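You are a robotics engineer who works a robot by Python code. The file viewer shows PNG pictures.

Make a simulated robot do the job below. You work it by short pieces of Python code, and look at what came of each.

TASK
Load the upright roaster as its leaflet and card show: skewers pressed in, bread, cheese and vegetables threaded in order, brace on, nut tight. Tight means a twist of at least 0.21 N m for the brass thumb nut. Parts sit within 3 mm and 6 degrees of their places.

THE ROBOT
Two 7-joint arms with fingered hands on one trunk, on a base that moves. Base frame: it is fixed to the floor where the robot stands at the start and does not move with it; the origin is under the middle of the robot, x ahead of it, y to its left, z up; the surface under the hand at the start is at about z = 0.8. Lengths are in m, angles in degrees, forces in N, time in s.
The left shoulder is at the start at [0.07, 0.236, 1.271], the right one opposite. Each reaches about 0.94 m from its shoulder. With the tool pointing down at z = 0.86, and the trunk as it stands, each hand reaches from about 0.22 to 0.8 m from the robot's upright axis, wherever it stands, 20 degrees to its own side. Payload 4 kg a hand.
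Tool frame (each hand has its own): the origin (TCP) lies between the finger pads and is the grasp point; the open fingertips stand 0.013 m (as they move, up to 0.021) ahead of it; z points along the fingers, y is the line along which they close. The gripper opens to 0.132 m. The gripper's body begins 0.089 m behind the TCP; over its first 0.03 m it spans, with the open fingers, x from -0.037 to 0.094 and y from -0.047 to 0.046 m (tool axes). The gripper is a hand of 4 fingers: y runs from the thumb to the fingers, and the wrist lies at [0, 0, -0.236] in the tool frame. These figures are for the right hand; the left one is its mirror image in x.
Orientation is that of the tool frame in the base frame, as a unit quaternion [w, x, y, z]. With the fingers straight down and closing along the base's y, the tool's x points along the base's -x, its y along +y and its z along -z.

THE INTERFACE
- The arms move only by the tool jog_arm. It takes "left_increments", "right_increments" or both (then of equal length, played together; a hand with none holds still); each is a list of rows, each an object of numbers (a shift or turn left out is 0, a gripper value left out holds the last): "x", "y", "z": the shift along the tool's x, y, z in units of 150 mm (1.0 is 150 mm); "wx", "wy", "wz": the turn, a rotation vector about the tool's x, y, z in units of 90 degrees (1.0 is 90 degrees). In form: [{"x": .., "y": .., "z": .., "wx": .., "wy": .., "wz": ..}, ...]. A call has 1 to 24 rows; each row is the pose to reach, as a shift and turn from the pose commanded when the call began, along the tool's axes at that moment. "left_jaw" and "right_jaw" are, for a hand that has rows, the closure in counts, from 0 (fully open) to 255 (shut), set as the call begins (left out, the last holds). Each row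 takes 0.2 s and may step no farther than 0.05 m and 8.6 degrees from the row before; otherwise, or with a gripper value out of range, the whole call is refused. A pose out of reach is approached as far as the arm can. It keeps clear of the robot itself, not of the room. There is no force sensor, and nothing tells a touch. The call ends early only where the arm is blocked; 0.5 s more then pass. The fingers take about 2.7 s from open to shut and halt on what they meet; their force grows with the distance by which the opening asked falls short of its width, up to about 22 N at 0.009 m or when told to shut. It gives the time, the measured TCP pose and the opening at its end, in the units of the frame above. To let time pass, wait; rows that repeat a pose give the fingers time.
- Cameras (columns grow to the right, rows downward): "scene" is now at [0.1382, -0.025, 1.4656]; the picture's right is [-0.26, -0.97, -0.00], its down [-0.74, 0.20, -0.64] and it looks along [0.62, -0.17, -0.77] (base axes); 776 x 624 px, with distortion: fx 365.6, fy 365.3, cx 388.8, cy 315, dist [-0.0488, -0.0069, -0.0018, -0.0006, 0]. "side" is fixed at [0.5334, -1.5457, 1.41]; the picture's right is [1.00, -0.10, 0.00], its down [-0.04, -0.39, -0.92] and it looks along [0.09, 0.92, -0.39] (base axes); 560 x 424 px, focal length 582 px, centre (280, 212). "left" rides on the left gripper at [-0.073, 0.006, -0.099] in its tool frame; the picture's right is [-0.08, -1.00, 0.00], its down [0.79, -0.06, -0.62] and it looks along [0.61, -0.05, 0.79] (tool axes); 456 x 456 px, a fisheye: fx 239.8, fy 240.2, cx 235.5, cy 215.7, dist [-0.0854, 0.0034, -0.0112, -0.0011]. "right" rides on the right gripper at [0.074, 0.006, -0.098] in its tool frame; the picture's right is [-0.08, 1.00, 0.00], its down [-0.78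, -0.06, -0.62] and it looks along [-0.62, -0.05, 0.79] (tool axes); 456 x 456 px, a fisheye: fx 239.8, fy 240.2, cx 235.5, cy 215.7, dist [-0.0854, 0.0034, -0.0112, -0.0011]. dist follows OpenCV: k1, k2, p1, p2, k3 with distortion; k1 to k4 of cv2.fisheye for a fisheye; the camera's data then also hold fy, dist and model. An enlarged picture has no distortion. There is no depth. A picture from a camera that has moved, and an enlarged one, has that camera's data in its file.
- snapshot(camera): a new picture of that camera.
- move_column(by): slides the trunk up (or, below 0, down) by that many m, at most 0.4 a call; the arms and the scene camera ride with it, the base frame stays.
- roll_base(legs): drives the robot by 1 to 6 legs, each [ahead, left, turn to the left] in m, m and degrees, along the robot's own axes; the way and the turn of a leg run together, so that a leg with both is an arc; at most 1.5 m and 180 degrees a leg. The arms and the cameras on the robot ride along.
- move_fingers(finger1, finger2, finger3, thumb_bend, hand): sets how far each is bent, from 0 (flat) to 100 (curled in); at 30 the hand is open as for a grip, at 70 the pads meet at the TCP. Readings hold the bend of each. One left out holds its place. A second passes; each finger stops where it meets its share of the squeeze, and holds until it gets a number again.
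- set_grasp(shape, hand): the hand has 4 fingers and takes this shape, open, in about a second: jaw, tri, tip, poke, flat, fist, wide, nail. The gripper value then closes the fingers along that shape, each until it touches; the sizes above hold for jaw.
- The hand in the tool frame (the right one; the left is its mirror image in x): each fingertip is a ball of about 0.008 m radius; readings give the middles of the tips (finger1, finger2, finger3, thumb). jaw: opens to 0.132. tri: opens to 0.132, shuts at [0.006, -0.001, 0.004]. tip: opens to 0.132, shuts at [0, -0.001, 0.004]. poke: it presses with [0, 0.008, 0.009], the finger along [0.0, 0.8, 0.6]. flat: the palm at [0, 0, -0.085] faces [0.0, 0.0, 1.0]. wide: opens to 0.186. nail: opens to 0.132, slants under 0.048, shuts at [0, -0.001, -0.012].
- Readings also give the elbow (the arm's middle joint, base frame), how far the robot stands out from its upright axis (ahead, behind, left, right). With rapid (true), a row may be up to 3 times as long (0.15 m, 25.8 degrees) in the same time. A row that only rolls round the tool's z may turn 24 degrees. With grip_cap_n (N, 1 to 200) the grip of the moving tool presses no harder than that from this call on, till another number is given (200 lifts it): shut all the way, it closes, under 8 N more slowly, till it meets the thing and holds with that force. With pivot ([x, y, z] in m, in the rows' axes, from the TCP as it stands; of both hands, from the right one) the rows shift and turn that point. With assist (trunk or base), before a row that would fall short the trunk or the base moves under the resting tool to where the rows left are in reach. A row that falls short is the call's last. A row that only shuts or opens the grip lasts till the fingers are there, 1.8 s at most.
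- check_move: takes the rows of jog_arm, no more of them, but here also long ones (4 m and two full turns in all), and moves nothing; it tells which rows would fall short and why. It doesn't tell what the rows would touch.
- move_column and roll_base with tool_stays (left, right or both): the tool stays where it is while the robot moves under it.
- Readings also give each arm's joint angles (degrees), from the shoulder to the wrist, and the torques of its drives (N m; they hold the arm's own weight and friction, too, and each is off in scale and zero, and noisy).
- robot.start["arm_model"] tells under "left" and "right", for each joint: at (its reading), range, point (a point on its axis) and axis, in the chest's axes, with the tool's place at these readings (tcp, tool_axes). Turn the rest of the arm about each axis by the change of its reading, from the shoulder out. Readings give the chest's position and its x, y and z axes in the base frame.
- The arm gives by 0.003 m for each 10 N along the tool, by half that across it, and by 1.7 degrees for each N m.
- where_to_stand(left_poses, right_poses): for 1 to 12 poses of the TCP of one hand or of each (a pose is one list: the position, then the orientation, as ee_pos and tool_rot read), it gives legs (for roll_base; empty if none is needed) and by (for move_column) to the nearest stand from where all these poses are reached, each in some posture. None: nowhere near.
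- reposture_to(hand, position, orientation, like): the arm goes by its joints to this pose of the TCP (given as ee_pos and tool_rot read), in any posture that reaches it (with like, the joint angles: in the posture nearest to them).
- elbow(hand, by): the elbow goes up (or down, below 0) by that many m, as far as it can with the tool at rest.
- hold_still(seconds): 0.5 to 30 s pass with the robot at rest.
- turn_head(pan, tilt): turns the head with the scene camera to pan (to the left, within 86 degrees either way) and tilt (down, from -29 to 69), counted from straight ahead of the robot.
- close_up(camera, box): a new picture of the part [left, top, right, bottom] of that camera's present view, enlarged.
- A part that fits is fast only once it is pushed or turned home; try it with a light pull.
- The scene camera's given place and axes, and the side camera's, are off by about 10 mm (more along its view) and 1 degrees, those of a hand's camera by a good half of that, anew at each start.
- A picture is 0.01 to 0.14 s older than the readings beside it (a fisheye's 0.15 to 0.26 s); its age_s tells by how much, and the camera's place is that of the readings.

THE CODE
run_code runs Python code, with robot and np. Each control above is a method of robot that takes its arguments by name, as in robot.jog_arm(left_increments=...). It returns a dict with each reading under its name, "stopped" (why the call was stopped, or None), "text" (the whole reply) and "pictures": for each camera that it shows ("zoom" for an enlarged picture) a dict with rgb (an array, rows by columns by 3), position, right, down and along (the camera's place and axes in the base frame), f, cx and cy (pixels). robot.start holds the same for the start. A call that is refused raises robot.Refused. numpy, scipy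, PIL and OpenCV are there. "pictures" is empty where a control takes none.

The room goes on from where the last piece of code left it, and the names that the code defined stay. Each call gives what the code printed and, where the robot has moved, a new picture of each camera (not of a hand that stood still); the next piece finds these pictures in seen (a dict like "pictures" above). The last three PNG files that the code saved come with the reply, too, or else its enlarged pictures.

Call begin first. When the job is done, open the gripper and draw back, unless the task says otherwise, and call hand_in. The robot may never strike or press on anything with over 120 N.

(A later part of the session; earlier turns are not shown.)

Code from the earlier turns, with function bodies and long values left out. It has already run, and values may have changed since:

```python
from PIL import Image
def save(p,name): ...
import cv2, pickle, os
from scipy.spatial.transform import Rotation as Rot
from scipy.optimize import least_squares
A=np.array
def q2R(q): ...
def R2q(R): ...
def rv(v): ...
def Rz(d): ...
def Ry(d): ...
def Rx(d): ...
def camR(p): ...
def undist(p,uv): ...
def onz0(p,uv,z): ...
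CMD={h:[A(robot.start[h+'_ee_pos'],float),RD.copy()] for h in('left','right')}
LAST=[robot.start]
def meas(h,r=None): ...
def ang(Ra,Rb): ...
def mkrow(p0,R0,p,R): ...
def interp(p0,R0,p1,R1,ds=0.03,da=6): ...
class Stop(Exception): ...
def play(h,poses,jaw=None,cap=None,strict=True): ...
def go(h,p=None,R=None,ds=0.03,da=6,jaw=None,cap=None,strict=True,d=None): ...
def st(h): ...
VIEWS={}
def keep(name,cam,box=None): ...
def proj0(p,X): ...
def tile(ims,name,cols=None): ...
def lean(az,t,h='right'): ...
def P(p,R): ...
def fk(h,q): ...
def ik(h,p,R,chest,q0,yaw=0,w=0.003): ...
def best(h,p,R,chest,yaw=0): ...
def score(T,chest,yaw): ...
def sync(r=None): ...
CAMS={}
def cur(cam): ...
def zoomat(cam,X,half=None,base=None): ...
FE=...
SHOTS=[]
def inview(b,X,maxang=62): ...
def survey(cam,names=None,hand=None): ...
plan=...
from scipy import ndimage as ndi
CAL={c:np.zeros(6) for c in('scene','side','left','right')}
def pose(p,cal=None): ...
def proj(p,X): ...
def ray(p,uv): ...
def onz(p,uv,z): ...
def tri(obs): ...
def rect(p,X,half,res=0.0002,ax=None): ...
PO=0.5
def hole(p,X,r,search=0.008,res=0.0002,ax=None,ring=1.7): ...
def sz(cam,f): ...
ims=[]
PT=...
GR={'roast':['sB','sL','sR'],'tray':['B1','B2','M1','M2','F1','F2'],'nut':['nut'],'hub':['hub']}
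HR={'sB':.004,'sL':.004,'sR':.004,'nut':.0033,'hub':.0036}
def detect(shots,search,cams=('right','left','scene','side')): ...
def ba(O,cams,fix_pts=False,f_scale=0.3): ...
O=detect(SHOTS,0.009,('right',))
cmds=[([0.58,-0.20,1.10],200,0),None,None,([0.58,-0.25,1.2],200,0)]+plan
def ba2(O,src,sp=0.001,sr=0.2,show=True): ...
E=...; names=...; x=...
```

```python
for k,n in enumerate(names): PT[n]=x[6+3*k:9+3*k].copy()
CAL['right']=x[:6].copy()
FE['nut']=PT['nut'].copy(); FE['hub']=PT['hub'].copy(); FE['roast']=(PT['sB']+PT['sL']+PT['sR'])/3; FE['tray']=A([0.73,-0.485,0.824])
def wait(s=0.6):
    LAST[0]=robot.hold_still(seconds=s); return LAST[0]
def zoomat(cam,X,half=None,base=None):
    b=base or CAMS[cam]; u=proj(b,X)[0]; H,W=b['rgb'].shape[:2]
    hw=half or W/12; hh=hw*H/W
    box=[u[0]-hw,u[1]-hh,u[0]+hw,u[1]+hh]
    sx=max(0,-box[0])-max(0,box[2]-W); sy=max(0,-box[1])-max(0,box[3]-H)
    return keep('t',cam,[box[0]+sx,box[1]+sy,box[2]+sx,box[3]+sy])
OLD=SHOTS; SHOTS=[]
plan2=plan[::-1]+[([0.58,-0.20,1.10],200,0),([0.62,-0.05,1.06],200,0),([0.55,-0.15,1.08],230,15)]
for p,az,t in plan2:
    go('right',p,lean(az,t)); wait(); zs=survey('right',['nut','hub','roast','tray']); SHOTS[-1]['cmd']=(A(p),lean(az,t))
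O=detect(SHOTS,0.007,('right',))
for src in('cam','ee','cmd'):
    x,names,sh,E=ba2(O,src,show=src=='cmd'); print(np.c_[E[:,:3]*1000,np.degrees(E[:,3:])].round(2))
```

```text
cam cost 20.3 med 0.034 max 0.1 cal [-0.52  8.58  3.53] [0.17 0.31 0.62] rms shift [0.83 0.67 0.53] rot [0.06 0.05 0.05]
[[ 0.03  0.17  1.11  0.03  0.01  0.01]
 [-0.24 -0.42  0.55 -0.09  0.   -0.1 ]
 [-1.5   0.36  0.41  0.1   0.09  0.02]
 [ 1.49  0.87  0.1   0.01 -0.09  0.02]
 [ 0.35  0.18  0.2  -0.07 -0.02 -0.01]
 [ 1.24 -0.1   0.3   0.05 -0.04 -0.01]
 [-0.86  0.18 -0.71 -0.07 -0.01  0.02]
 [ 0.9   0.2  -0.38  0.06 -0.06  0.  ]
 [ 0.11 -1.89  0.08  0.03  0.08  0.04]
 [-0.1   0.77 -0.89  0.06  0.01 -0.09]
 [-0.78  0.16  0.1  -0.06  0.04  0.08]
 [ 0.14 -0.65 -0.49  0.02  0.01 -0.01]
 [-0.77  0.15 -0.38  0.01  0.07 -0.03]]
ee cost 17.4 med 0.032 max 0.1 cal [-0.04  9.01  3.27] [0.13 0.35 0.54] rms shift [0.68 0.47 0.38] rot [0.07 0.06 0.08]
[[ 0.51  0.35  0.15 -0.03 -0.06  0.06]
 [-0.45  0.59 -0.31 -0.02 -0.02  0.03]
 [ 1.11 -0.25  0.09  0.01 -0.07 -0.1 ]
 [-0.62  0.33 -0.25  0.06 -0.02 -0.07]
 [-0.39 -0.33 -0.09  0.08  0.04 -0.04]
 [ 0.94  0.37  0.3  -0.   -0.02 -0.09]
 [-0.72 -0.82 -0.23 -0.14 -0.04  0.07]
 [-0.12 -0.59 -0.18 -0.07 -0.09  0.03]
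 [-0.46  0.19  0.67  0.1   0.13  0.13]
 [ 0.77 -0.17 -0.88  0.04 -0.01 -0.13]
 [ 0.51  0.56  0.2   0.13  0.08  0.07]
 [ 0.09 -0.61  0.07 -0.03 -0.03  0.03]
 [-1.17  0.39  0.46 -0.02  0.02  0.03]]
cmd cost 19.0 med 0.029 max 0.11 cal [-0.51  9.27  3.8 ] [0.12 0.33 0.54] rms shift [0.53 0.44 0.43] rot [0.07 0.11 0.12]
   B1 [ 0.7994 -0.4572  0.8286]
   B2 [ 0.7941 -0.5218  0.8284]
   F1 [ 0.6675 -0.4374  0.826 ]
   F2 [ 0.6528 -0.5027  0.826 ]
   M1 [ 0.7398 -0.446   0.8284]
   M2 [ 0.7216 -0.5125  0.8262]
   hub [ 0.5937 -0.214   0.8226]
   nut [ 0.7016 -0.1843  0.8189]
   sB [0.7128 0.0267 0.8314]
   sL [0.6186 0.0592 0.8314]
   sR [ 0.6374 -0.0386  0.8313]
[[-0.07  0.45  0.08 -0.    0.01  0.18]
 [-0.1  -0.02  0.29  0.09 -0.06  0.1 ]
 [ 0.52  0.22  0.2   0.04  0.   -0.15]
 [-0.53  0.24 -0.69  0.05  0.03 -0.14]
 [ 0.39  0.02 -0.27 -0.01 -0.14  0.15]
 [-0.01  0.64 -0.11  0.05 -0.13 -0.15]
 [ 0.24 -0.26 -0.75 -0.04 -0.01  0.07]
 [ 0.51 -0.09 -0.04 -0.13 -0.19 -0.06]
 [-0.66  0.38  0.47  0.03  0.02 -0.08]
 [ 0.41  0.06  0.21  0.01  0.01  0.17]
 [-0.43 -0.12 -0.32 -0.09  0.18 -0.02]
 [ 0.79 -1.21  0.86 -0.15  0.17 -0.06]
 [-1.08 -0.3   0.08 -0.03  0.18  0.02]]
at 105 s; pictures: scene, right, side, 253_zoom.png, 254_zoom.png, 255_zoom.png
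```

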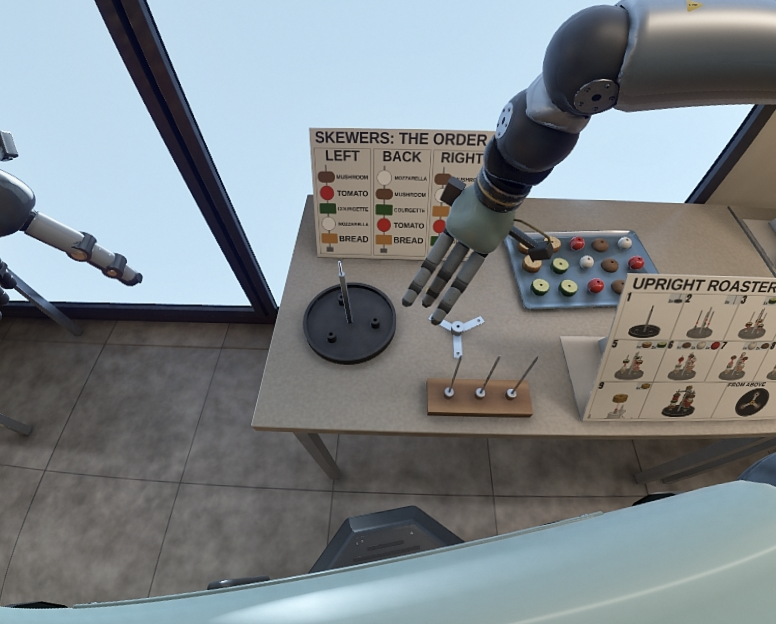

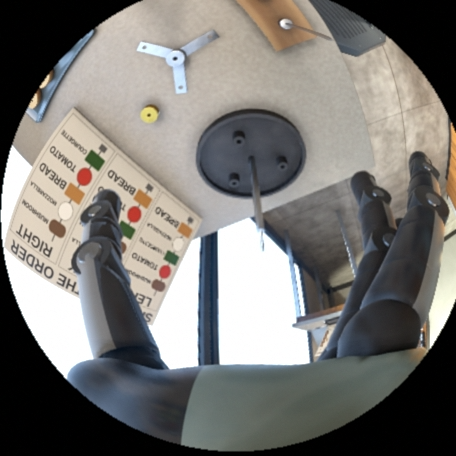

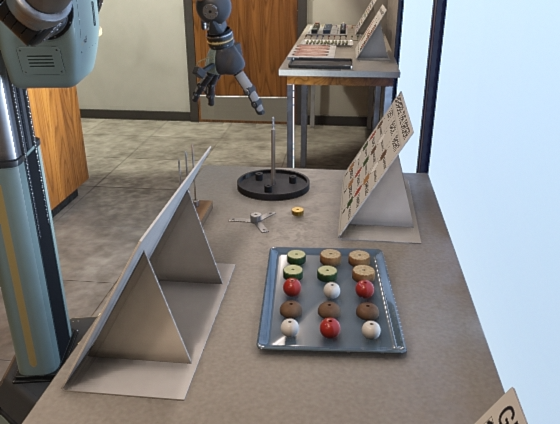

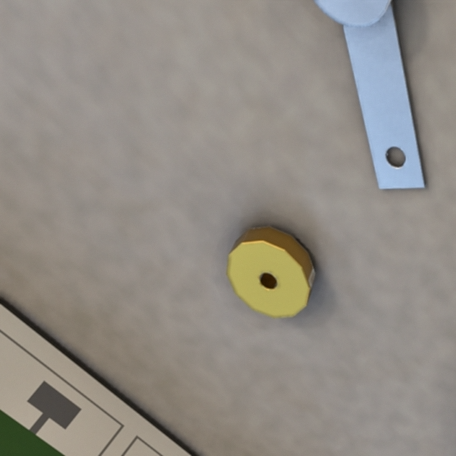

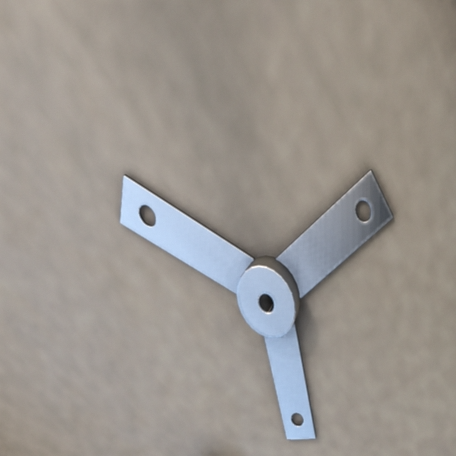

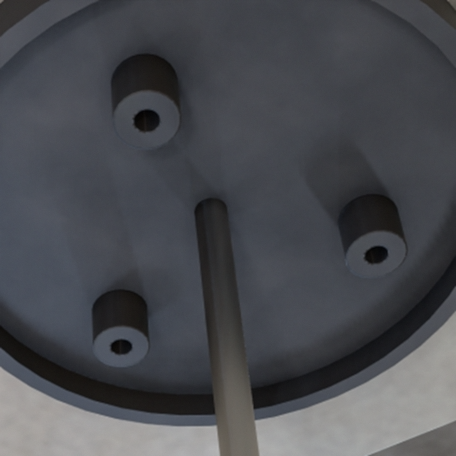

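```python
TCN={'right':A([0.0744,0.0057,-0.0976]),'left':None}; RCN={'right':rv(np.radians([-28.9,-31.2,90.62])),'left':None}
ds=[(meas('right',s['read'])[1].T@(s['base']['position']-meas('right',s['read'])[0]),Rot.from_matrix(meas('right',s['read'])[1].T@camR(s['base'])).as_rotvec()) for s in SHOTS+OLD if s['cam']=='right']
TCN['right']=np.mean([d[0] for d in ds],0); RCN['right']=rv(np.mean([d[1] for d in ds],0)); print(TCN['right'],np.degrees(np.mean([d[1] for d in ds],0)))
def fuse(h,read,b,cmd=None):
    pe,Re=meas(h,read); Rc=camR(b)@RCN[h].T; pc=A(b['position'])-Rc@TCN[h]
    if cmd is None: ps,wp,Rs,wr=[pe,pc],[.6,.4],[Re,Rc],[.45,.55]
    else: ps,wp,Rs,wr=[pe,pc,cmd[0]],[.3,.2,.5],[Re,Rc,cmd[1]],[.38,.47,.15]
    return np.average(ps,0,wp),Rot.from_matrix(Rs).mean(wr).as_matrix()
def ba3(h,shots,O,sp=0.0004,sr=0.06,free=True):
    names=sorted({o['n'] for o in O}) ; sh=sorted({o['i'] for o in O})
    T={i:fuse(h,shots[i]['read'],shots[i]['base'],shots[i].get('cmd')) for i in sh}
    I=A([sh.index(o['i']) for o in O]); N=A([names.index(o['n']) for o in O]); D=A([undist(o['p'],o['uv'])[0] for o in O])
    Tp=A([T[i][0] for i in sh]); TR=A([T[i][1] for i in sh]); X0=np.concatenate([PT[n] for n in names])
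    def f(x):
        t=TCN[h]+RCN[h]@x[:3]; R=RCN[h]@rv(x[3:6]); X=x[6:6+3*len(names)].reshape(-1,3); E=x[6+3*len(names):].reshape(-1,6)
        RR=Rot.from_rotvec(E[:,3:]).as_matrix()@TR; o=Tp+E[:,:3]+RR@t; d=np.einsum('nij,nj->ni',(RR@R)[I],D)
        return np.r_[(np.cross(X[N]-o[I],d)/0.00006).ravel(),(E[:,:3]/sp).ravel(),(E[:,3:]/np.radians(sr)).ravel(),x[:3]/0.008,x[3:6]/0.012,(X.ravel()-X0)/(0.05 if free else 0.00005)]
    s=least_squares(f,np.r_[CAL[h],X0,np.zeros(6*len(sh))],x_scale=0.001); x=s.x
    cov=np.linalg.inv(s.jac.T@s.jac); E=x[6+3*len(names):].reshape(-1,6)
    CAL[h]=x[:6].copy(); print('cost',s.cost,'cam in tool',TCN[h]+RCN[h]@x[:3],'sd mm',np.sqrt(np.diag(RCN[h]@cov[:3,:3]@RCN[h].T))*1000,np.degrees(x[3:6]),'rms',E[:,:3].std(0)*1000,np.degrees(E[:,3:].std(0)))
    if free:
        for k,n in enumerate(names): PT[n]=x[6+3*k:9+3*k].copy(); print(' ',n,PT[n])
ba3('right',SHOTS,O)
def pose(p,cal=None):
    if 'o' in p: return p['o'],p['R']
    c=CAL[p['cam']]; R=camR(p); return A(p['position'])+R@c[:3],R@rv(c[3:])
USECMD={'left':True,'right':True}
def keep(name,cam,box=None):
    r=robot.snapshot(camera=cam) if box is None else robot.close_up(camera=cam,box=[int(round(b)) for b in box])
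    p=dict(r['pictures'][cam if box is None else 'zoom']); p['cam']=cam
    if cam in('left','right') and TCN[cam] is not None:
        tp,tR=fuse(cam,LAST[0],p,CMD[cam] if USECMD[cam] else None); c=CAL[cam]
        p['tp'],p['tR']=tp,tR; p['o']=tp+tR@(TCN[cam]+RCN[cam]@c[:3]); p['R']=tR@RCN[cam]@rv(c[3:])
    VIEWS[name]=p; return p
def cur(cam):
    CAMS[cam]=keep('t',cam); return CAMS[cam]
def circ3(p,X,r,n=None,col=(255,0,255),im=None):
    im=np.ascontiguousarray(p['rgb']).astype('uint8').copy() if im is None else im
    n=(A(X)-pose(p)[0]) if n is None else A(n,float); n=n/np.linalg.norm(n); a=np.cross(n,[0.3,0.5,0.81]); a/=np.linalg.norm(a); b=np.cross(n,a)
    t=np.linspace(0,2*np.pi,60); uv=proj(p,A(X)+r*(np.cos(t)[:,None]*a+np.sin(t)[:,None]*b))-PO
    cv2.polylines(im,[(uv*16).astype('int32')],True,col,1,cv2.LINE_AA,4); return im
go('right',[0.6,-0.2,1.08],lean(200,0)); play('right',[CMD['right']]*8,jaw=200); r=wait(); b=cur('right'); print(r['right_fingertips'],r['right_finger_gap'])
z=zoomat('right',b['tp'],70); im=None
for t in r['right_fingertips']: im=circ3(z,b['tp']+b['tR']@A(t),0.008,im=im)
Image.fromarray(im).resize((912,912),Image.LANCZOS).save('a.png')
```

```text
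[ 0.0749  0.0057 -0.0977] [-28.8968 -31.2387  90.599 ]
cost 46.06978589390919 cam in tool [ 0.0653  0.0044 -0.1005] sd mm [0.2201 0.2066 0.713 ] [0.1719 0.3766 0.5684] rms [0.4082 0.328  0.2626] [0.0316 0.0352 0.0451]
  B1 [ 0.7993 -0.4583  0.8278]
  B2 [ 0.7939 -0.5231  0.8277]
  F1 [ 0.667  -0.4382  0.8255]
  F2 [ 0.6522 -0.5037  0.8255]
  M1 [ 0.7395 -0.4469  0.8278]
  M2 [ 0.7212 -0.5136  0.8256]
  hub [ 0.5933 -0.2141  0.822 ]
  nut [ 0.7015 -0.1844  0.8182]
  sB [0.7131 0.0272 0.8306]
  sL [0.6186 0.0599 0.8307]
  sR [ 0.6374 -0.0382  0.8306]
[[0.023, 0.1012, -0.0111], [0.0004, 0.0227, 0.0049], [-0.0232, 0.102, -0.0118], [-0.0002, -0.0244, 0.0034]] 0.0284
at 111 s; pictures: scene, right, side, a.png
```

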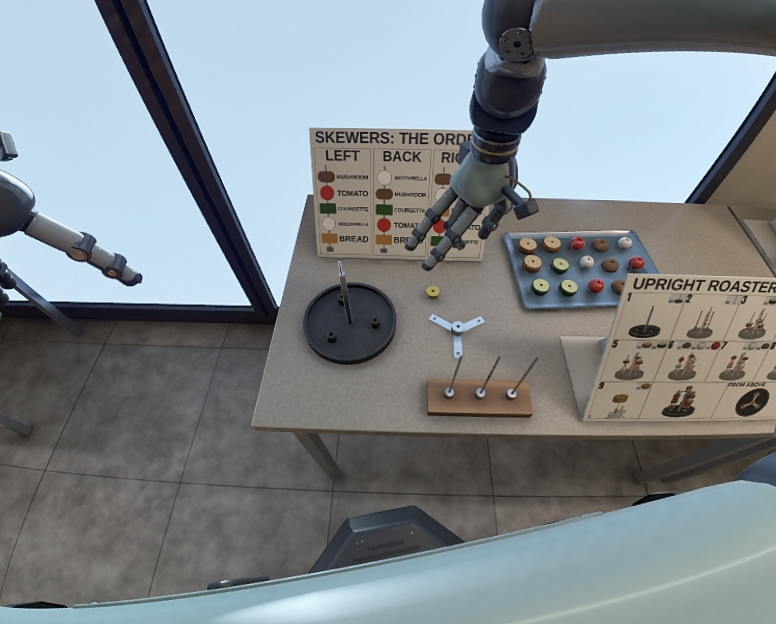

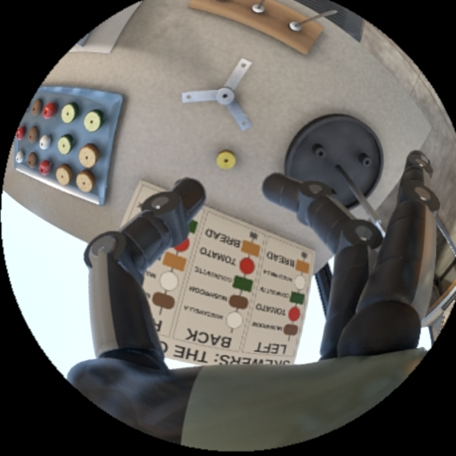

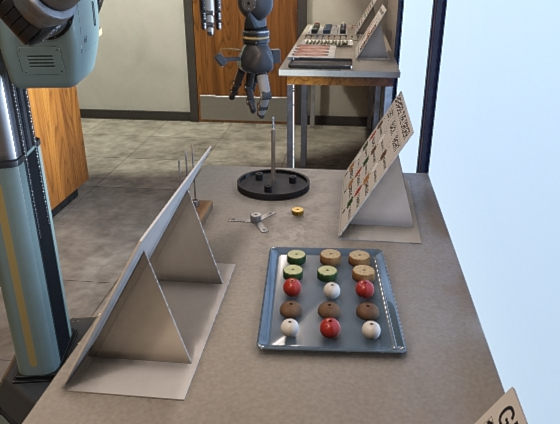

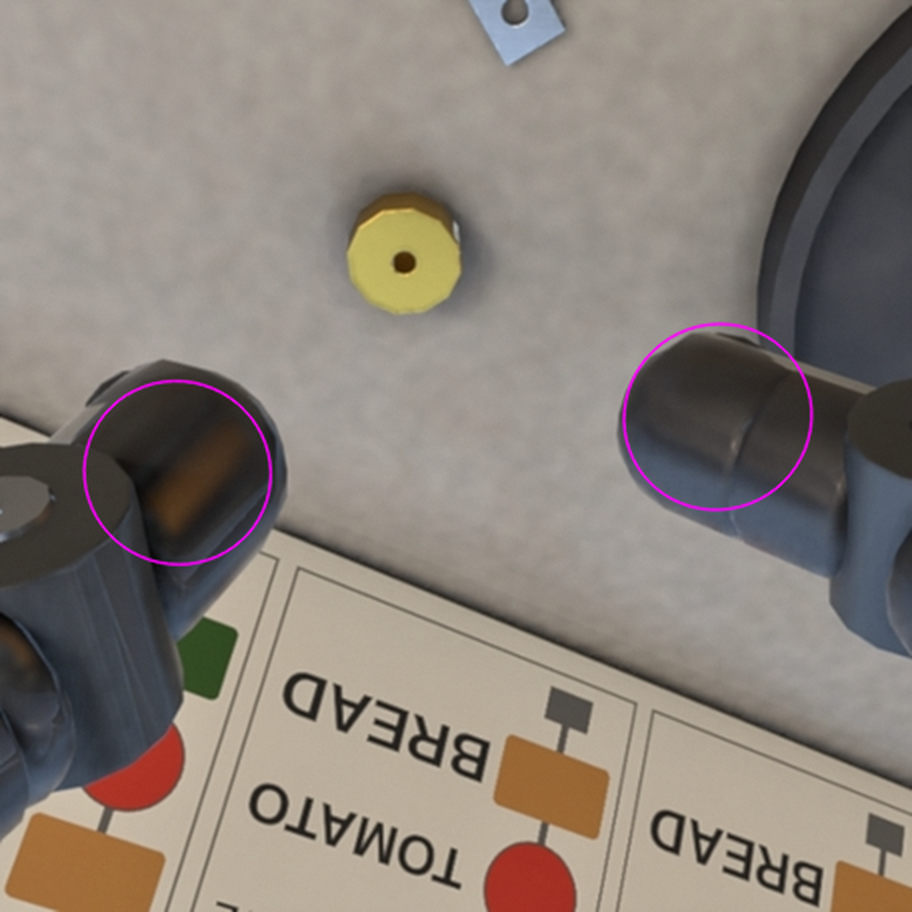

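```python
def pnp(obs,x0,sp=0.01,sr=1.0,sig=0.0001,base=None):
    # obs: (picture, uv, X); returns mount correction
    pre=[(A(p['position']),camR(p),undist(p,uv)[0],X) for p,uv,X in obs]; m=np.zeros(6) if base is None else base
    def f(x):
        W=rv(x[3:]); return np.r_[np.concatenate([np.cross(X-o-R@x[:3],R@W@d) for o,R,d,X in pre])/sig,(x[:3]-m[:3])/sp,(x[3:]-m[3:])/np.radians(sr)]
    s=least_squares(f,x0,x_scale=0.001,loss='soft_l1',f_scale=3); e=np.linalg.norm(s.fun[:-6].reshape(-1,3),axis=1)*sig*1000
    return s.x,e.round(2)
zs={z['feat']:z for z in OLD[2]['zs']}
obs=[(zs['roast'],u,PT[n]) for n,u in [('sL',(218,127)),('sR',(272,197)),('sB',(418,144)),('nut',(448,342)),('hub',(198,372))]]+[(zs['tray'],u,PT[n]) for n,u in [('F1',(85,119)),('M1',(290,117)),('B1',(461,125)),('F2',(65,211)),('M2',(270,216)),('B2',(487,215))]]
CAL['side'],e=pnp(obs,np.zeros(6),sig=0.0004); print('side',CAL['side'],e)
Os=detect([OLD[2]],0.004); CAL['side'],e=pnp([(o['p'],o['uv'],PT[o['n']]) for o in Os],CAL['side']); print('side',CAL['side'],[o['n'] for o in Os],e)
Os=detect([OLD[1]],0.016); CAL['scene'],e=pnp([(o['p'],o['uv'],PT[o['n']]) for o in Os],CAL['scene']); print('scene',CAL['scene'],[o['n'] for o in Os],e)
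go('right',[0.56,-0.10,1.06],lean(130,0)); wait(); b=cur('right'); cur('scene'); cur('side')
z1=zoomat('scene',[0.43,-0.21,0.91],85); z2=zoomat('side',[0.43,-0.21,0.93],60); z3=zoomat('right',[0.43,-0.21,0.9],110)
save(z1,'a.png'); save(z2,'b.png'); save(z3,'c.png')
```

```text
side [-0.0091 -0.0022  0.0125 -0.0104 -0.0003 -0.004 ] [0.39 0.28 0.27 0.47 0.06 0.19 0.25 0.17 0.13 0.04 0.06]
side [-0.0087 -0.0016  0.0122 -0.0098 -0.0007 -0.0038] ['hub', 'sB', 'sL', 'sR', 'B1', 'B2', 'M1', 'M2', 'F1', 'F2'] [0.31 0.21 0.2  0.11 0.07 0.07 0.13 0.03 0.09 0.11]
scene [ 0.0036 -0.0096 -0.0014 -0.0116 -0.0117  0.0044] ['nut', 'hub', 'B1', 'B2', 'M1', 'M2', 'F1', 'F2'] [0.03 0.04 0.01 0.02 0.04 0.02 0.01 0.02]
at 114 s; pictures: scene, right, side, a.png, b.png, c.png
```

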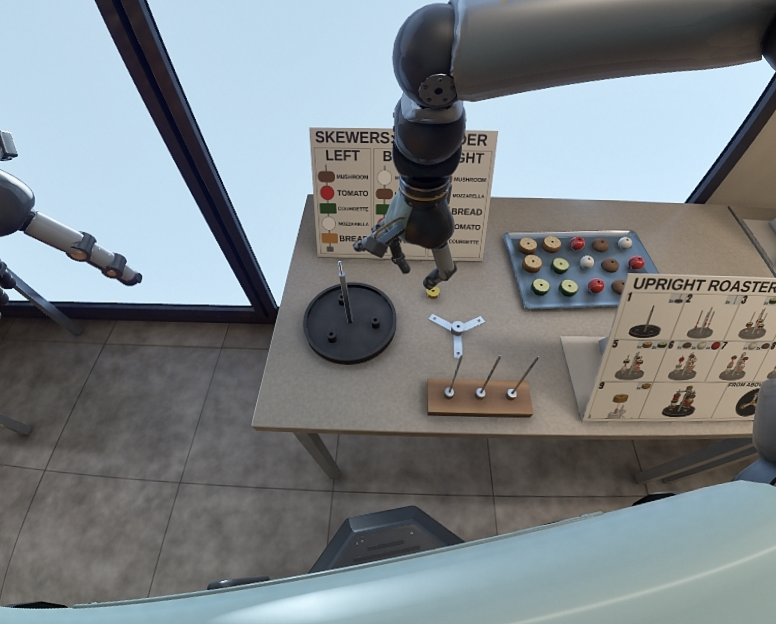

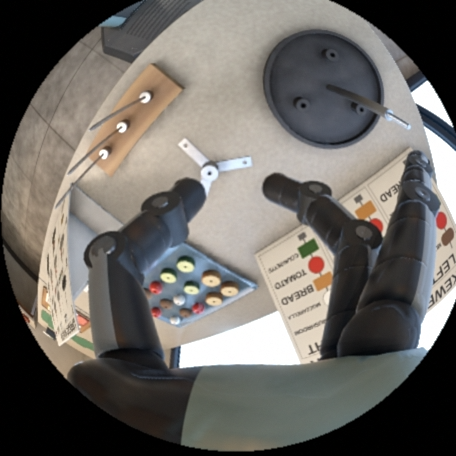

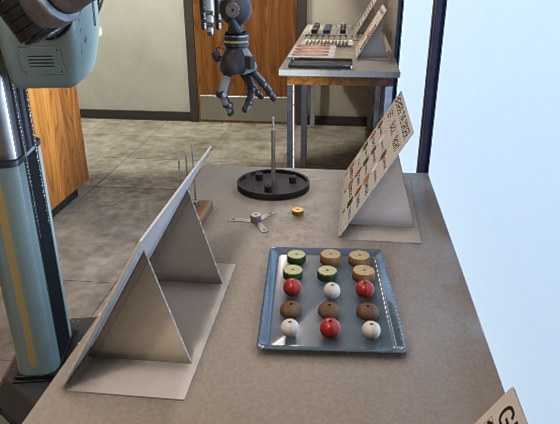

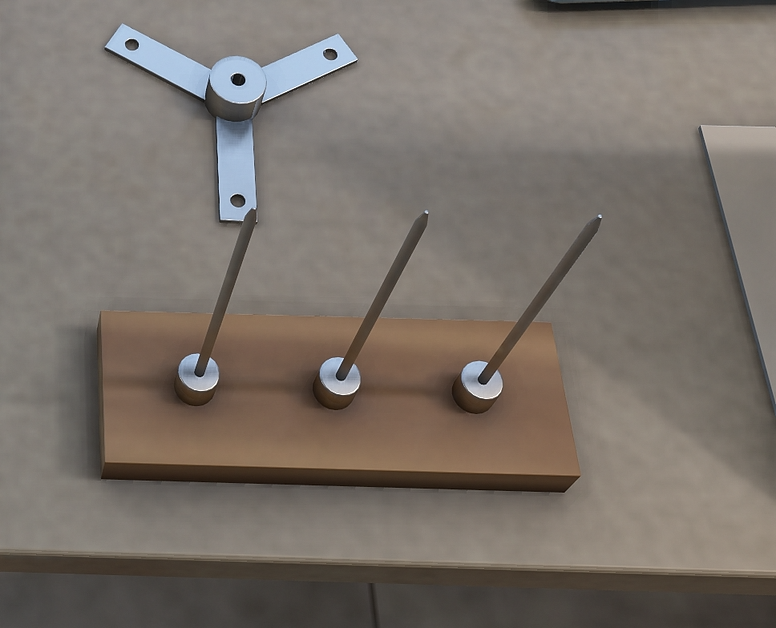

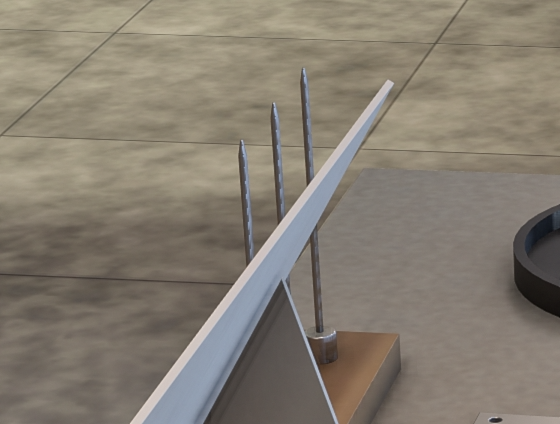

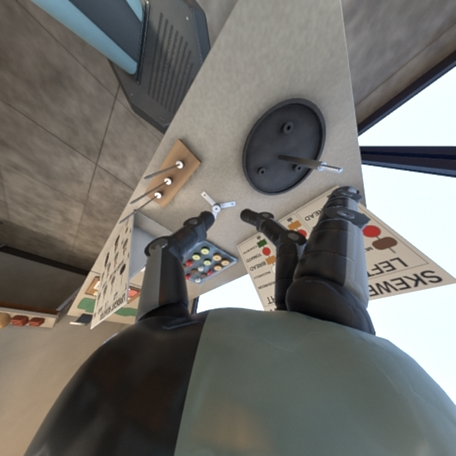

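```python
for k,(a,b_) in enumerate([((251.5,208),(304,67)),((427.5,211),(274,102)),((601.5,215),(241,139))]):
    X,e=tri([(z1,a),(z2,b_)]); PT['tip%d'%k]=X; print('tip',k,X,e)
X,e=tri([(z1,(198,372)),(z2,(320,331))]); print('collar top',X,e); zc=X[2]
for u in [(340,376),(482,380)]: print(onz(z1,u,zc))
print('block corner',tri([(z1,(100,311)),(z2,(400,335))]))
print('leaflet TL',tri([(CAMS['scene'],(623,274)),(z2,(391,82))]))
print('card TR',tri([(CAMS['scene'],(497,131)),(CAMS['side'],(412,131))]), 'card TL',tri([(CAMS['scene'],(309,128)),(CAMS['side'],(401,92))]),'card BR',tri([(CAMS['scene'],(485,262)),(CAMS['side'],(339,235))]))
C0=(PT['sB']+PT['sL']+PT['sR'])/3; print('centre',C0,[ (np.linalg.norm((PT[n]-C0)[:2]).round(4),np.degrees(np.arctan2(*(PT[n]-C0)[1::-1])).round(2)) for n in('sB','sL','sR')])
p1=zoomat('scene',[C0[0],C0[1],0.98]); p2=zoomat('side',[C0[0],C0[1],0.98]); p3=zoomat('right',[C0[0],C0[1],0.99],38); 
save(p1,'a.png'); save(p2,'b.png'); save(p3,'c.png')
```

```text
tip 0 [ 0.4434 -0.1502  0.9892] [0.14 0.14]
tip 1 [ 0.4311 -0.21    0.9894] [0.01 0.01]
tip 2 [ 0.4185 -0.2685  0.9897] [0.16 0.16]
collar top [ 0.4437 -0.1506  0.8399] [0. 0.]
[ 0.4313 -0.2093  0.8399]
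[ 0.419  -0.2677  0.8399]
block corner (array([ 0.4858, -0.1192,  0.8229]), array([0.19, 0.19]))
leaflet TL (array([ 0.4967, -0.4189,  1.0635]), array([1.22, 1.22]))
card TR (array([ 0.9207, -0.3604,  1.0682]), array([0.02, 0.02])) card TL (array([1.0151, 0.0438, 1.0648]), array([0.95, 0.95])) card BR (array([ 0.7757, -0.336 ,  0.8136]), array([4.36, 4.36]))
centre [0.6563 0.0163 0.8306] [(np.float64(0.0578), np.float64(10.88)), (np.float64(0.0577), np.float64(130.9)), (np.float64(0.0577), np.float64(-109.19))]
at 114 s; pictures: a.png, b.png, c.png
```

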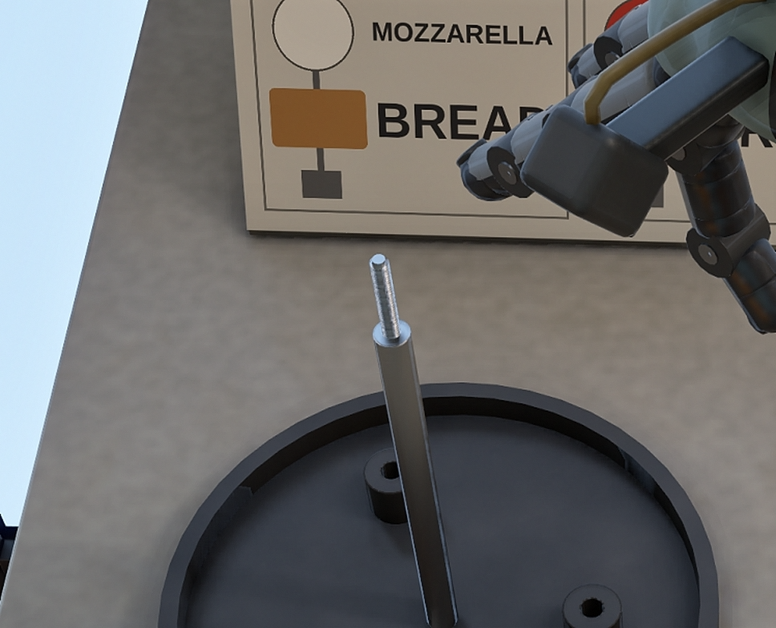

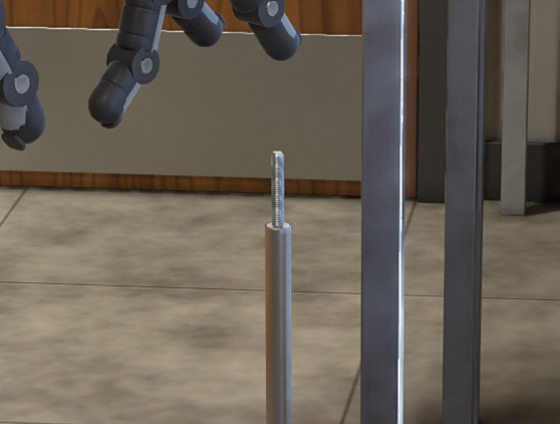

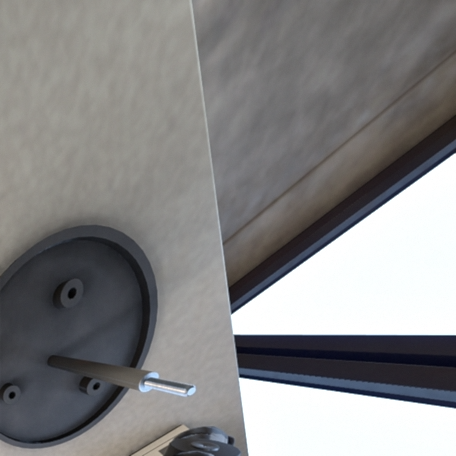

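```python
X,e=tri([(p1,(378,259)),(p2,(277,153))]); print('post top',X,e); PT['post']=X
X,e=tri([(p1,(391,334)),(p2,(278,227))]); print('shoulder',X,e); PT['shoulder']=X
def mark(p,Xs,im=None,col=(255,0,255),s=6):
    im=np.ascontiguousarray(p['rgb']).astype('uint8').copy() if im is None else im
    for u in proj(p,Xs)-PO:
        for a in([1,0],[0,1]):
            for sg in(1,-1): cv2.line(im,tuple(((u+A(a)*sg*2)*16).astype(int).tolist()),tuple(((u+A(a)*sg*s)*16).astype(int).tolist()),col,1,cv2.LINE_AA,4)
    return im
def up(im,k=2): 
    im=np.asarray(im['rgb'] if isinstance(im,dict) else im).astype('uint8'); return cv2.resize(im,None,fx=k,fy=k,interpolation=cv2.INTER_CUBIC)
def chk(h,ws):
    p0,R0=CMD[h]; c=robot.check_move(**{h+'_increments':[mkrow(p0,R0,A(p,float),R) for p,R in ws]}); return c['text'].split('\n')[0]
RS=lean(258,0); t=PT['tip0']
print(chk('right',[([0.5,-0.14,1.06],lean(200,0)),([t[0],t[1],1.05],RS),([t[0],t[1],0.92],RS)]))
go('right',[0.5,-0.14,1.06],lean(200,0)); go('right',[t[0],t[1],1.05],RS); go('right',[t[0],t[1],1.01],RS,ds=0.015); wait(); st('right')
b=cur('right'); z=zoomat('right',t,45)
Image.fromarray(up(mark(z,[t,[t[0],t[1],0.95],b['tp']+b['tR']@[0,0,0.004]]))).save('a.png')
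```

```text
post top [0.6556 0.0166 1.0073] [0.24 0.24]
shoulder [0.656  0.0168 0.9728] [0.11 0.11]
every row is in reach
right t 121.3 meas [ 0.4423 -0.1497  1.0086] err mm [-1.1  0.5 -1.4] deg [ 0.11  0.23 -0.02] gap 0.0284 q [124.3, 35.6, -126.4, 134.6, -60.6, 9.6, 14.5] elb [0.3848, -0.3969, 1.4548] tau [14.96, -2.84, 3.69, -0.11, -0.44, 0.1, 0.33]
at 121 s; pictures: scene, right, side, a.png
```

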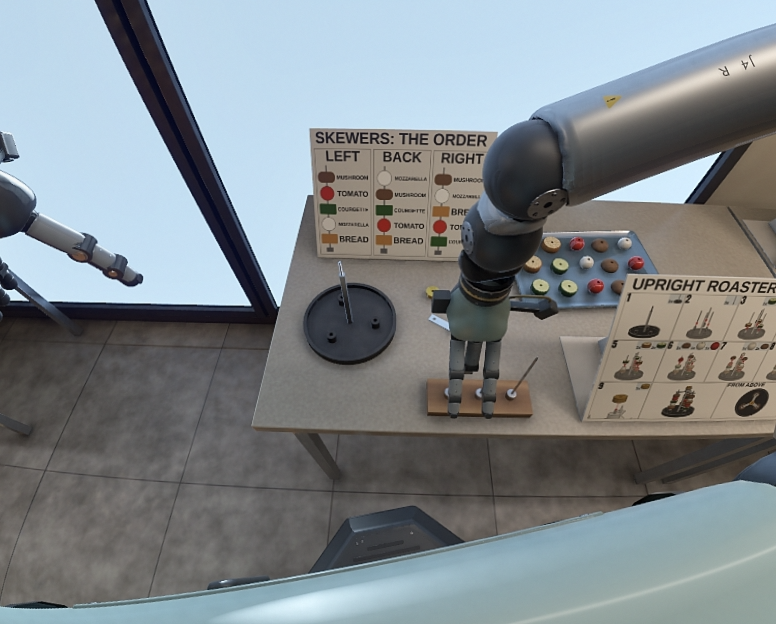

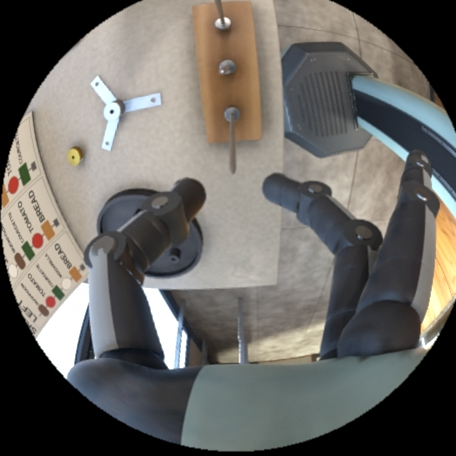

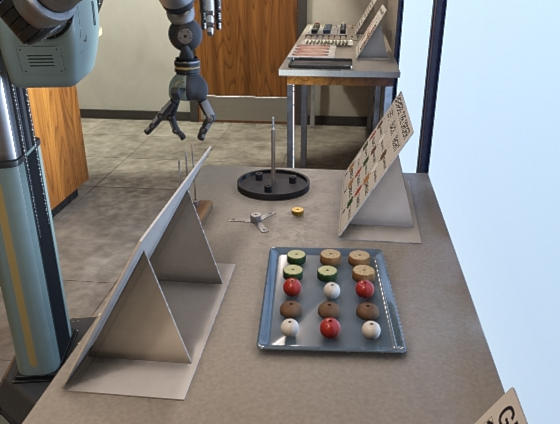

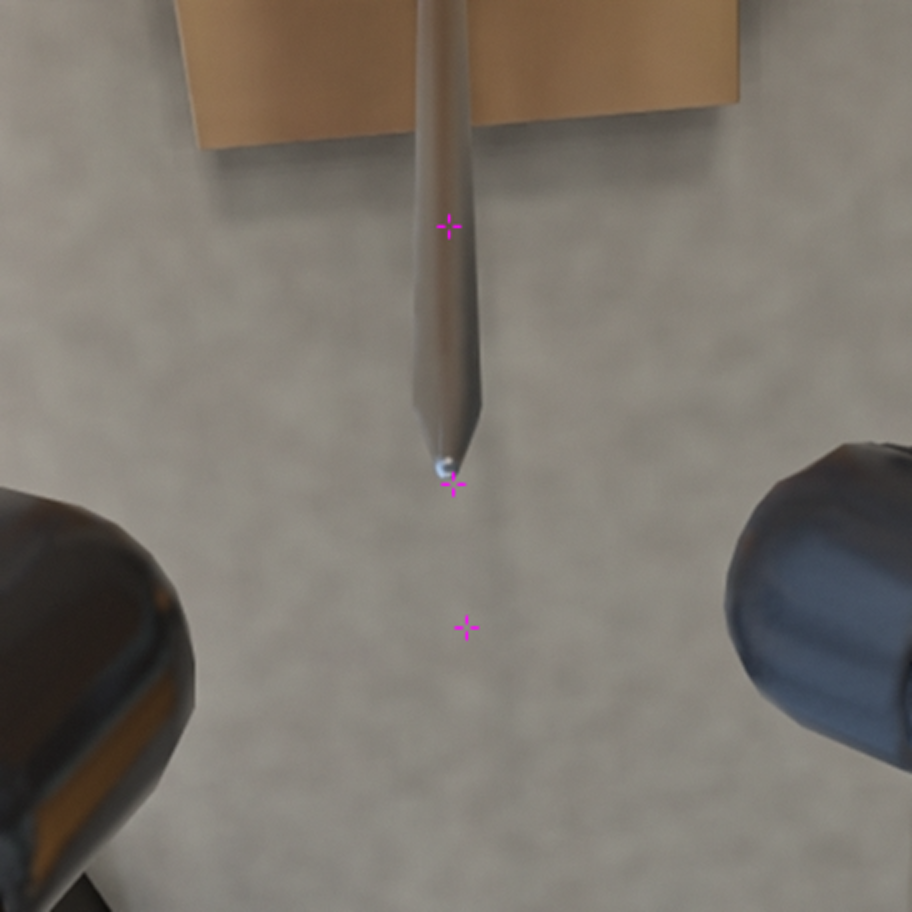

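```python
Xt=onz(z,(445/2,467/2),0.9886); print(Xt)
go('right',[Xt[0],Xt[1]+0.0002,0.925],RS,ds=0.012); wait(); st('right')
b=cur('right'); col=A([Xt[0],Xt[1],0.8399]); z=zoomat('right',col,38); z2=zoomat('right',b['tp'],45)
cur('side'); z3=zoomat('side',[Xt[0],Xt[1],0.92],55)
tile([up(mark(z,[col],im=circ3(z,col,0.009,[0,0,1]))),up(mark(z2,[[Xt[0],Xt[1],0.921],b['tp']+b['tR']@[0,0,0.004]]))],'a.png'); save(z3,'b.png')
```

```text
[ 0.4436 -0.1512  0.9886]
right t 123.8 meas [ 0.4433 -0.1514  0.9247] err mm [-0.3 -0.4 -0.3] deg [ 0.11  0.23 -0.02] gap 0.0284 q [107.5, 35.7, -125.5, 129.4, -61.6, -4.1, 10.1] elb [0.4175, -0.4004, 1.3749] tau [16.48, -0.89, 3.57, 1.2, -0.46, 0.14, 0.31]
at 124 s; pictures: scene, right, side, a.png, b.png
```

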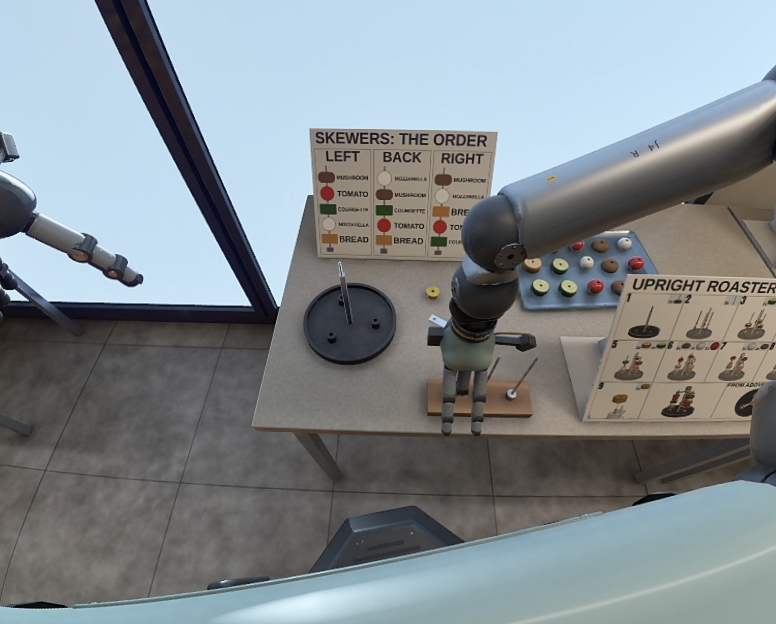

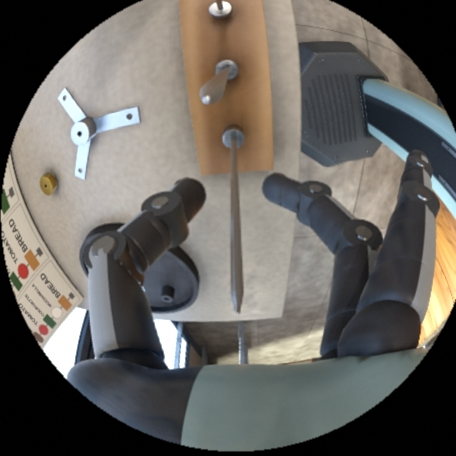

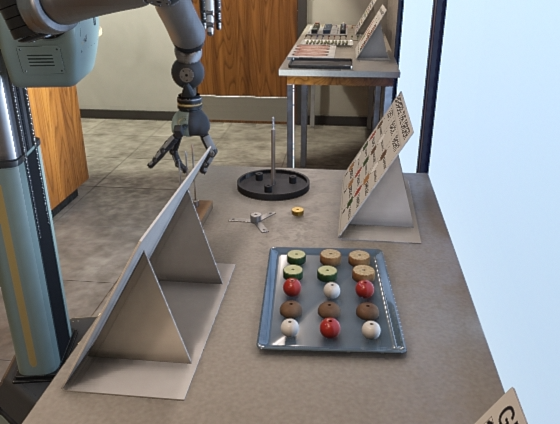

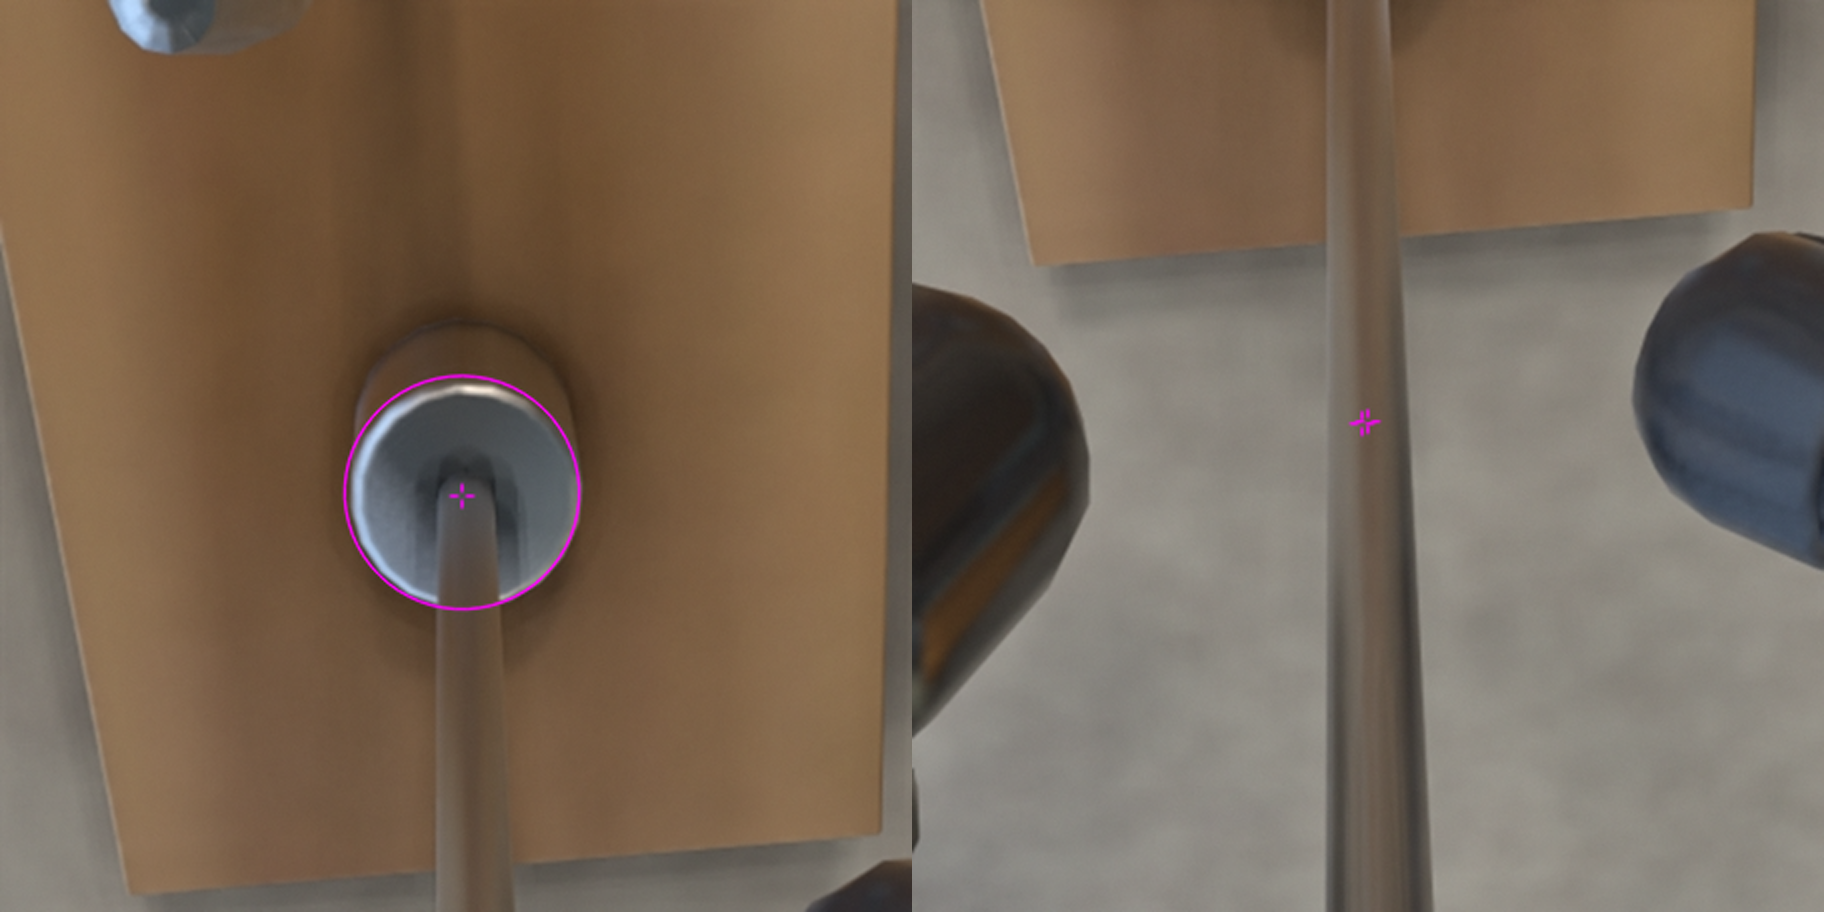

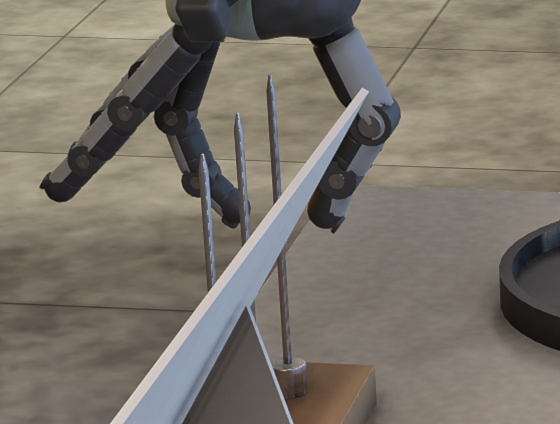

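```python
def grip(h,jaw,cap=None,n=4):
    r=play(h,[CMD[h]]*n,jaw=jaw,cap=cap); r=wait(0.5); print('gap',r[h+'_finger_gap'],'tips',r[h+'_fingertips'],r[h+'_bend']); return r
grip('right',255,n=8); st('right'); b=cur('right'); za=zoomat('right',col,38); zb=zoomat('right',b['tp'],45)
go('right',d=[0,0,0.006],ds=0.003); r=wait(); st('right'); print(r['right_fingertips'])
b=cur('right'); z=zoomat('right',col+[0,0,0.006],38); z2=zoomat('right',b['tp'],45); z3=zoomat('side',[Xt[0],Xt[1],0.92],55)
tile([mark(za,[col]),zb,mark(z,[col+[0,0,0.006]]),z2],'a.png',2); save(z3,'b.png')
```

```text
gap 0.0003 tips [[0.0228, 0.0831, 0.0036], [-0.0006, 0.0068, 0.0054], [-0.023, 0.0795, 0.0039], [-0.0003, -0.0086, 0.0026]] [20.0, 70.0, 25.0, 70.0]
right t 127.3 meas [ 0.4432 -0.1514  0.9246] err mm [-0.4 -0.4 -0.4] deg [ 0.11  0.23 -0.02] gap 0.0003 q [107.5, 35.6, -125.5, 129.4, -61.6, -4.1, 10.1] elb [0.4175, -0.4004, 1.3749] tau [16.54, -1.15, 4.0, 1.15, -0.43, -0.04, 0.3]
right t 128.7 meas [ 0.4429 -0.1505  0.9309] err mm [-0.7  0.5 -0.1] deg [ 0.11  0.23 -0.02] gap 0.0003 q [108.4, 35.9, -125.0, 129.9, -62.2, -3.2, 10.5] elb [0.4169, -0.4006, 1.3782] tau [15.81, -1.35, 4.02, 1.02, -0.43, -0.02, 0.28]
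[[0.0228, 0.0831, 0.0036], [-0.0006, 0.0068, 0.0054], [-0.023, 0.0795, 0.0039], [-0.0003, -0.0086, 0.0026]]
at 129 s; pictures: scene, right, side, a.png, b.png
```

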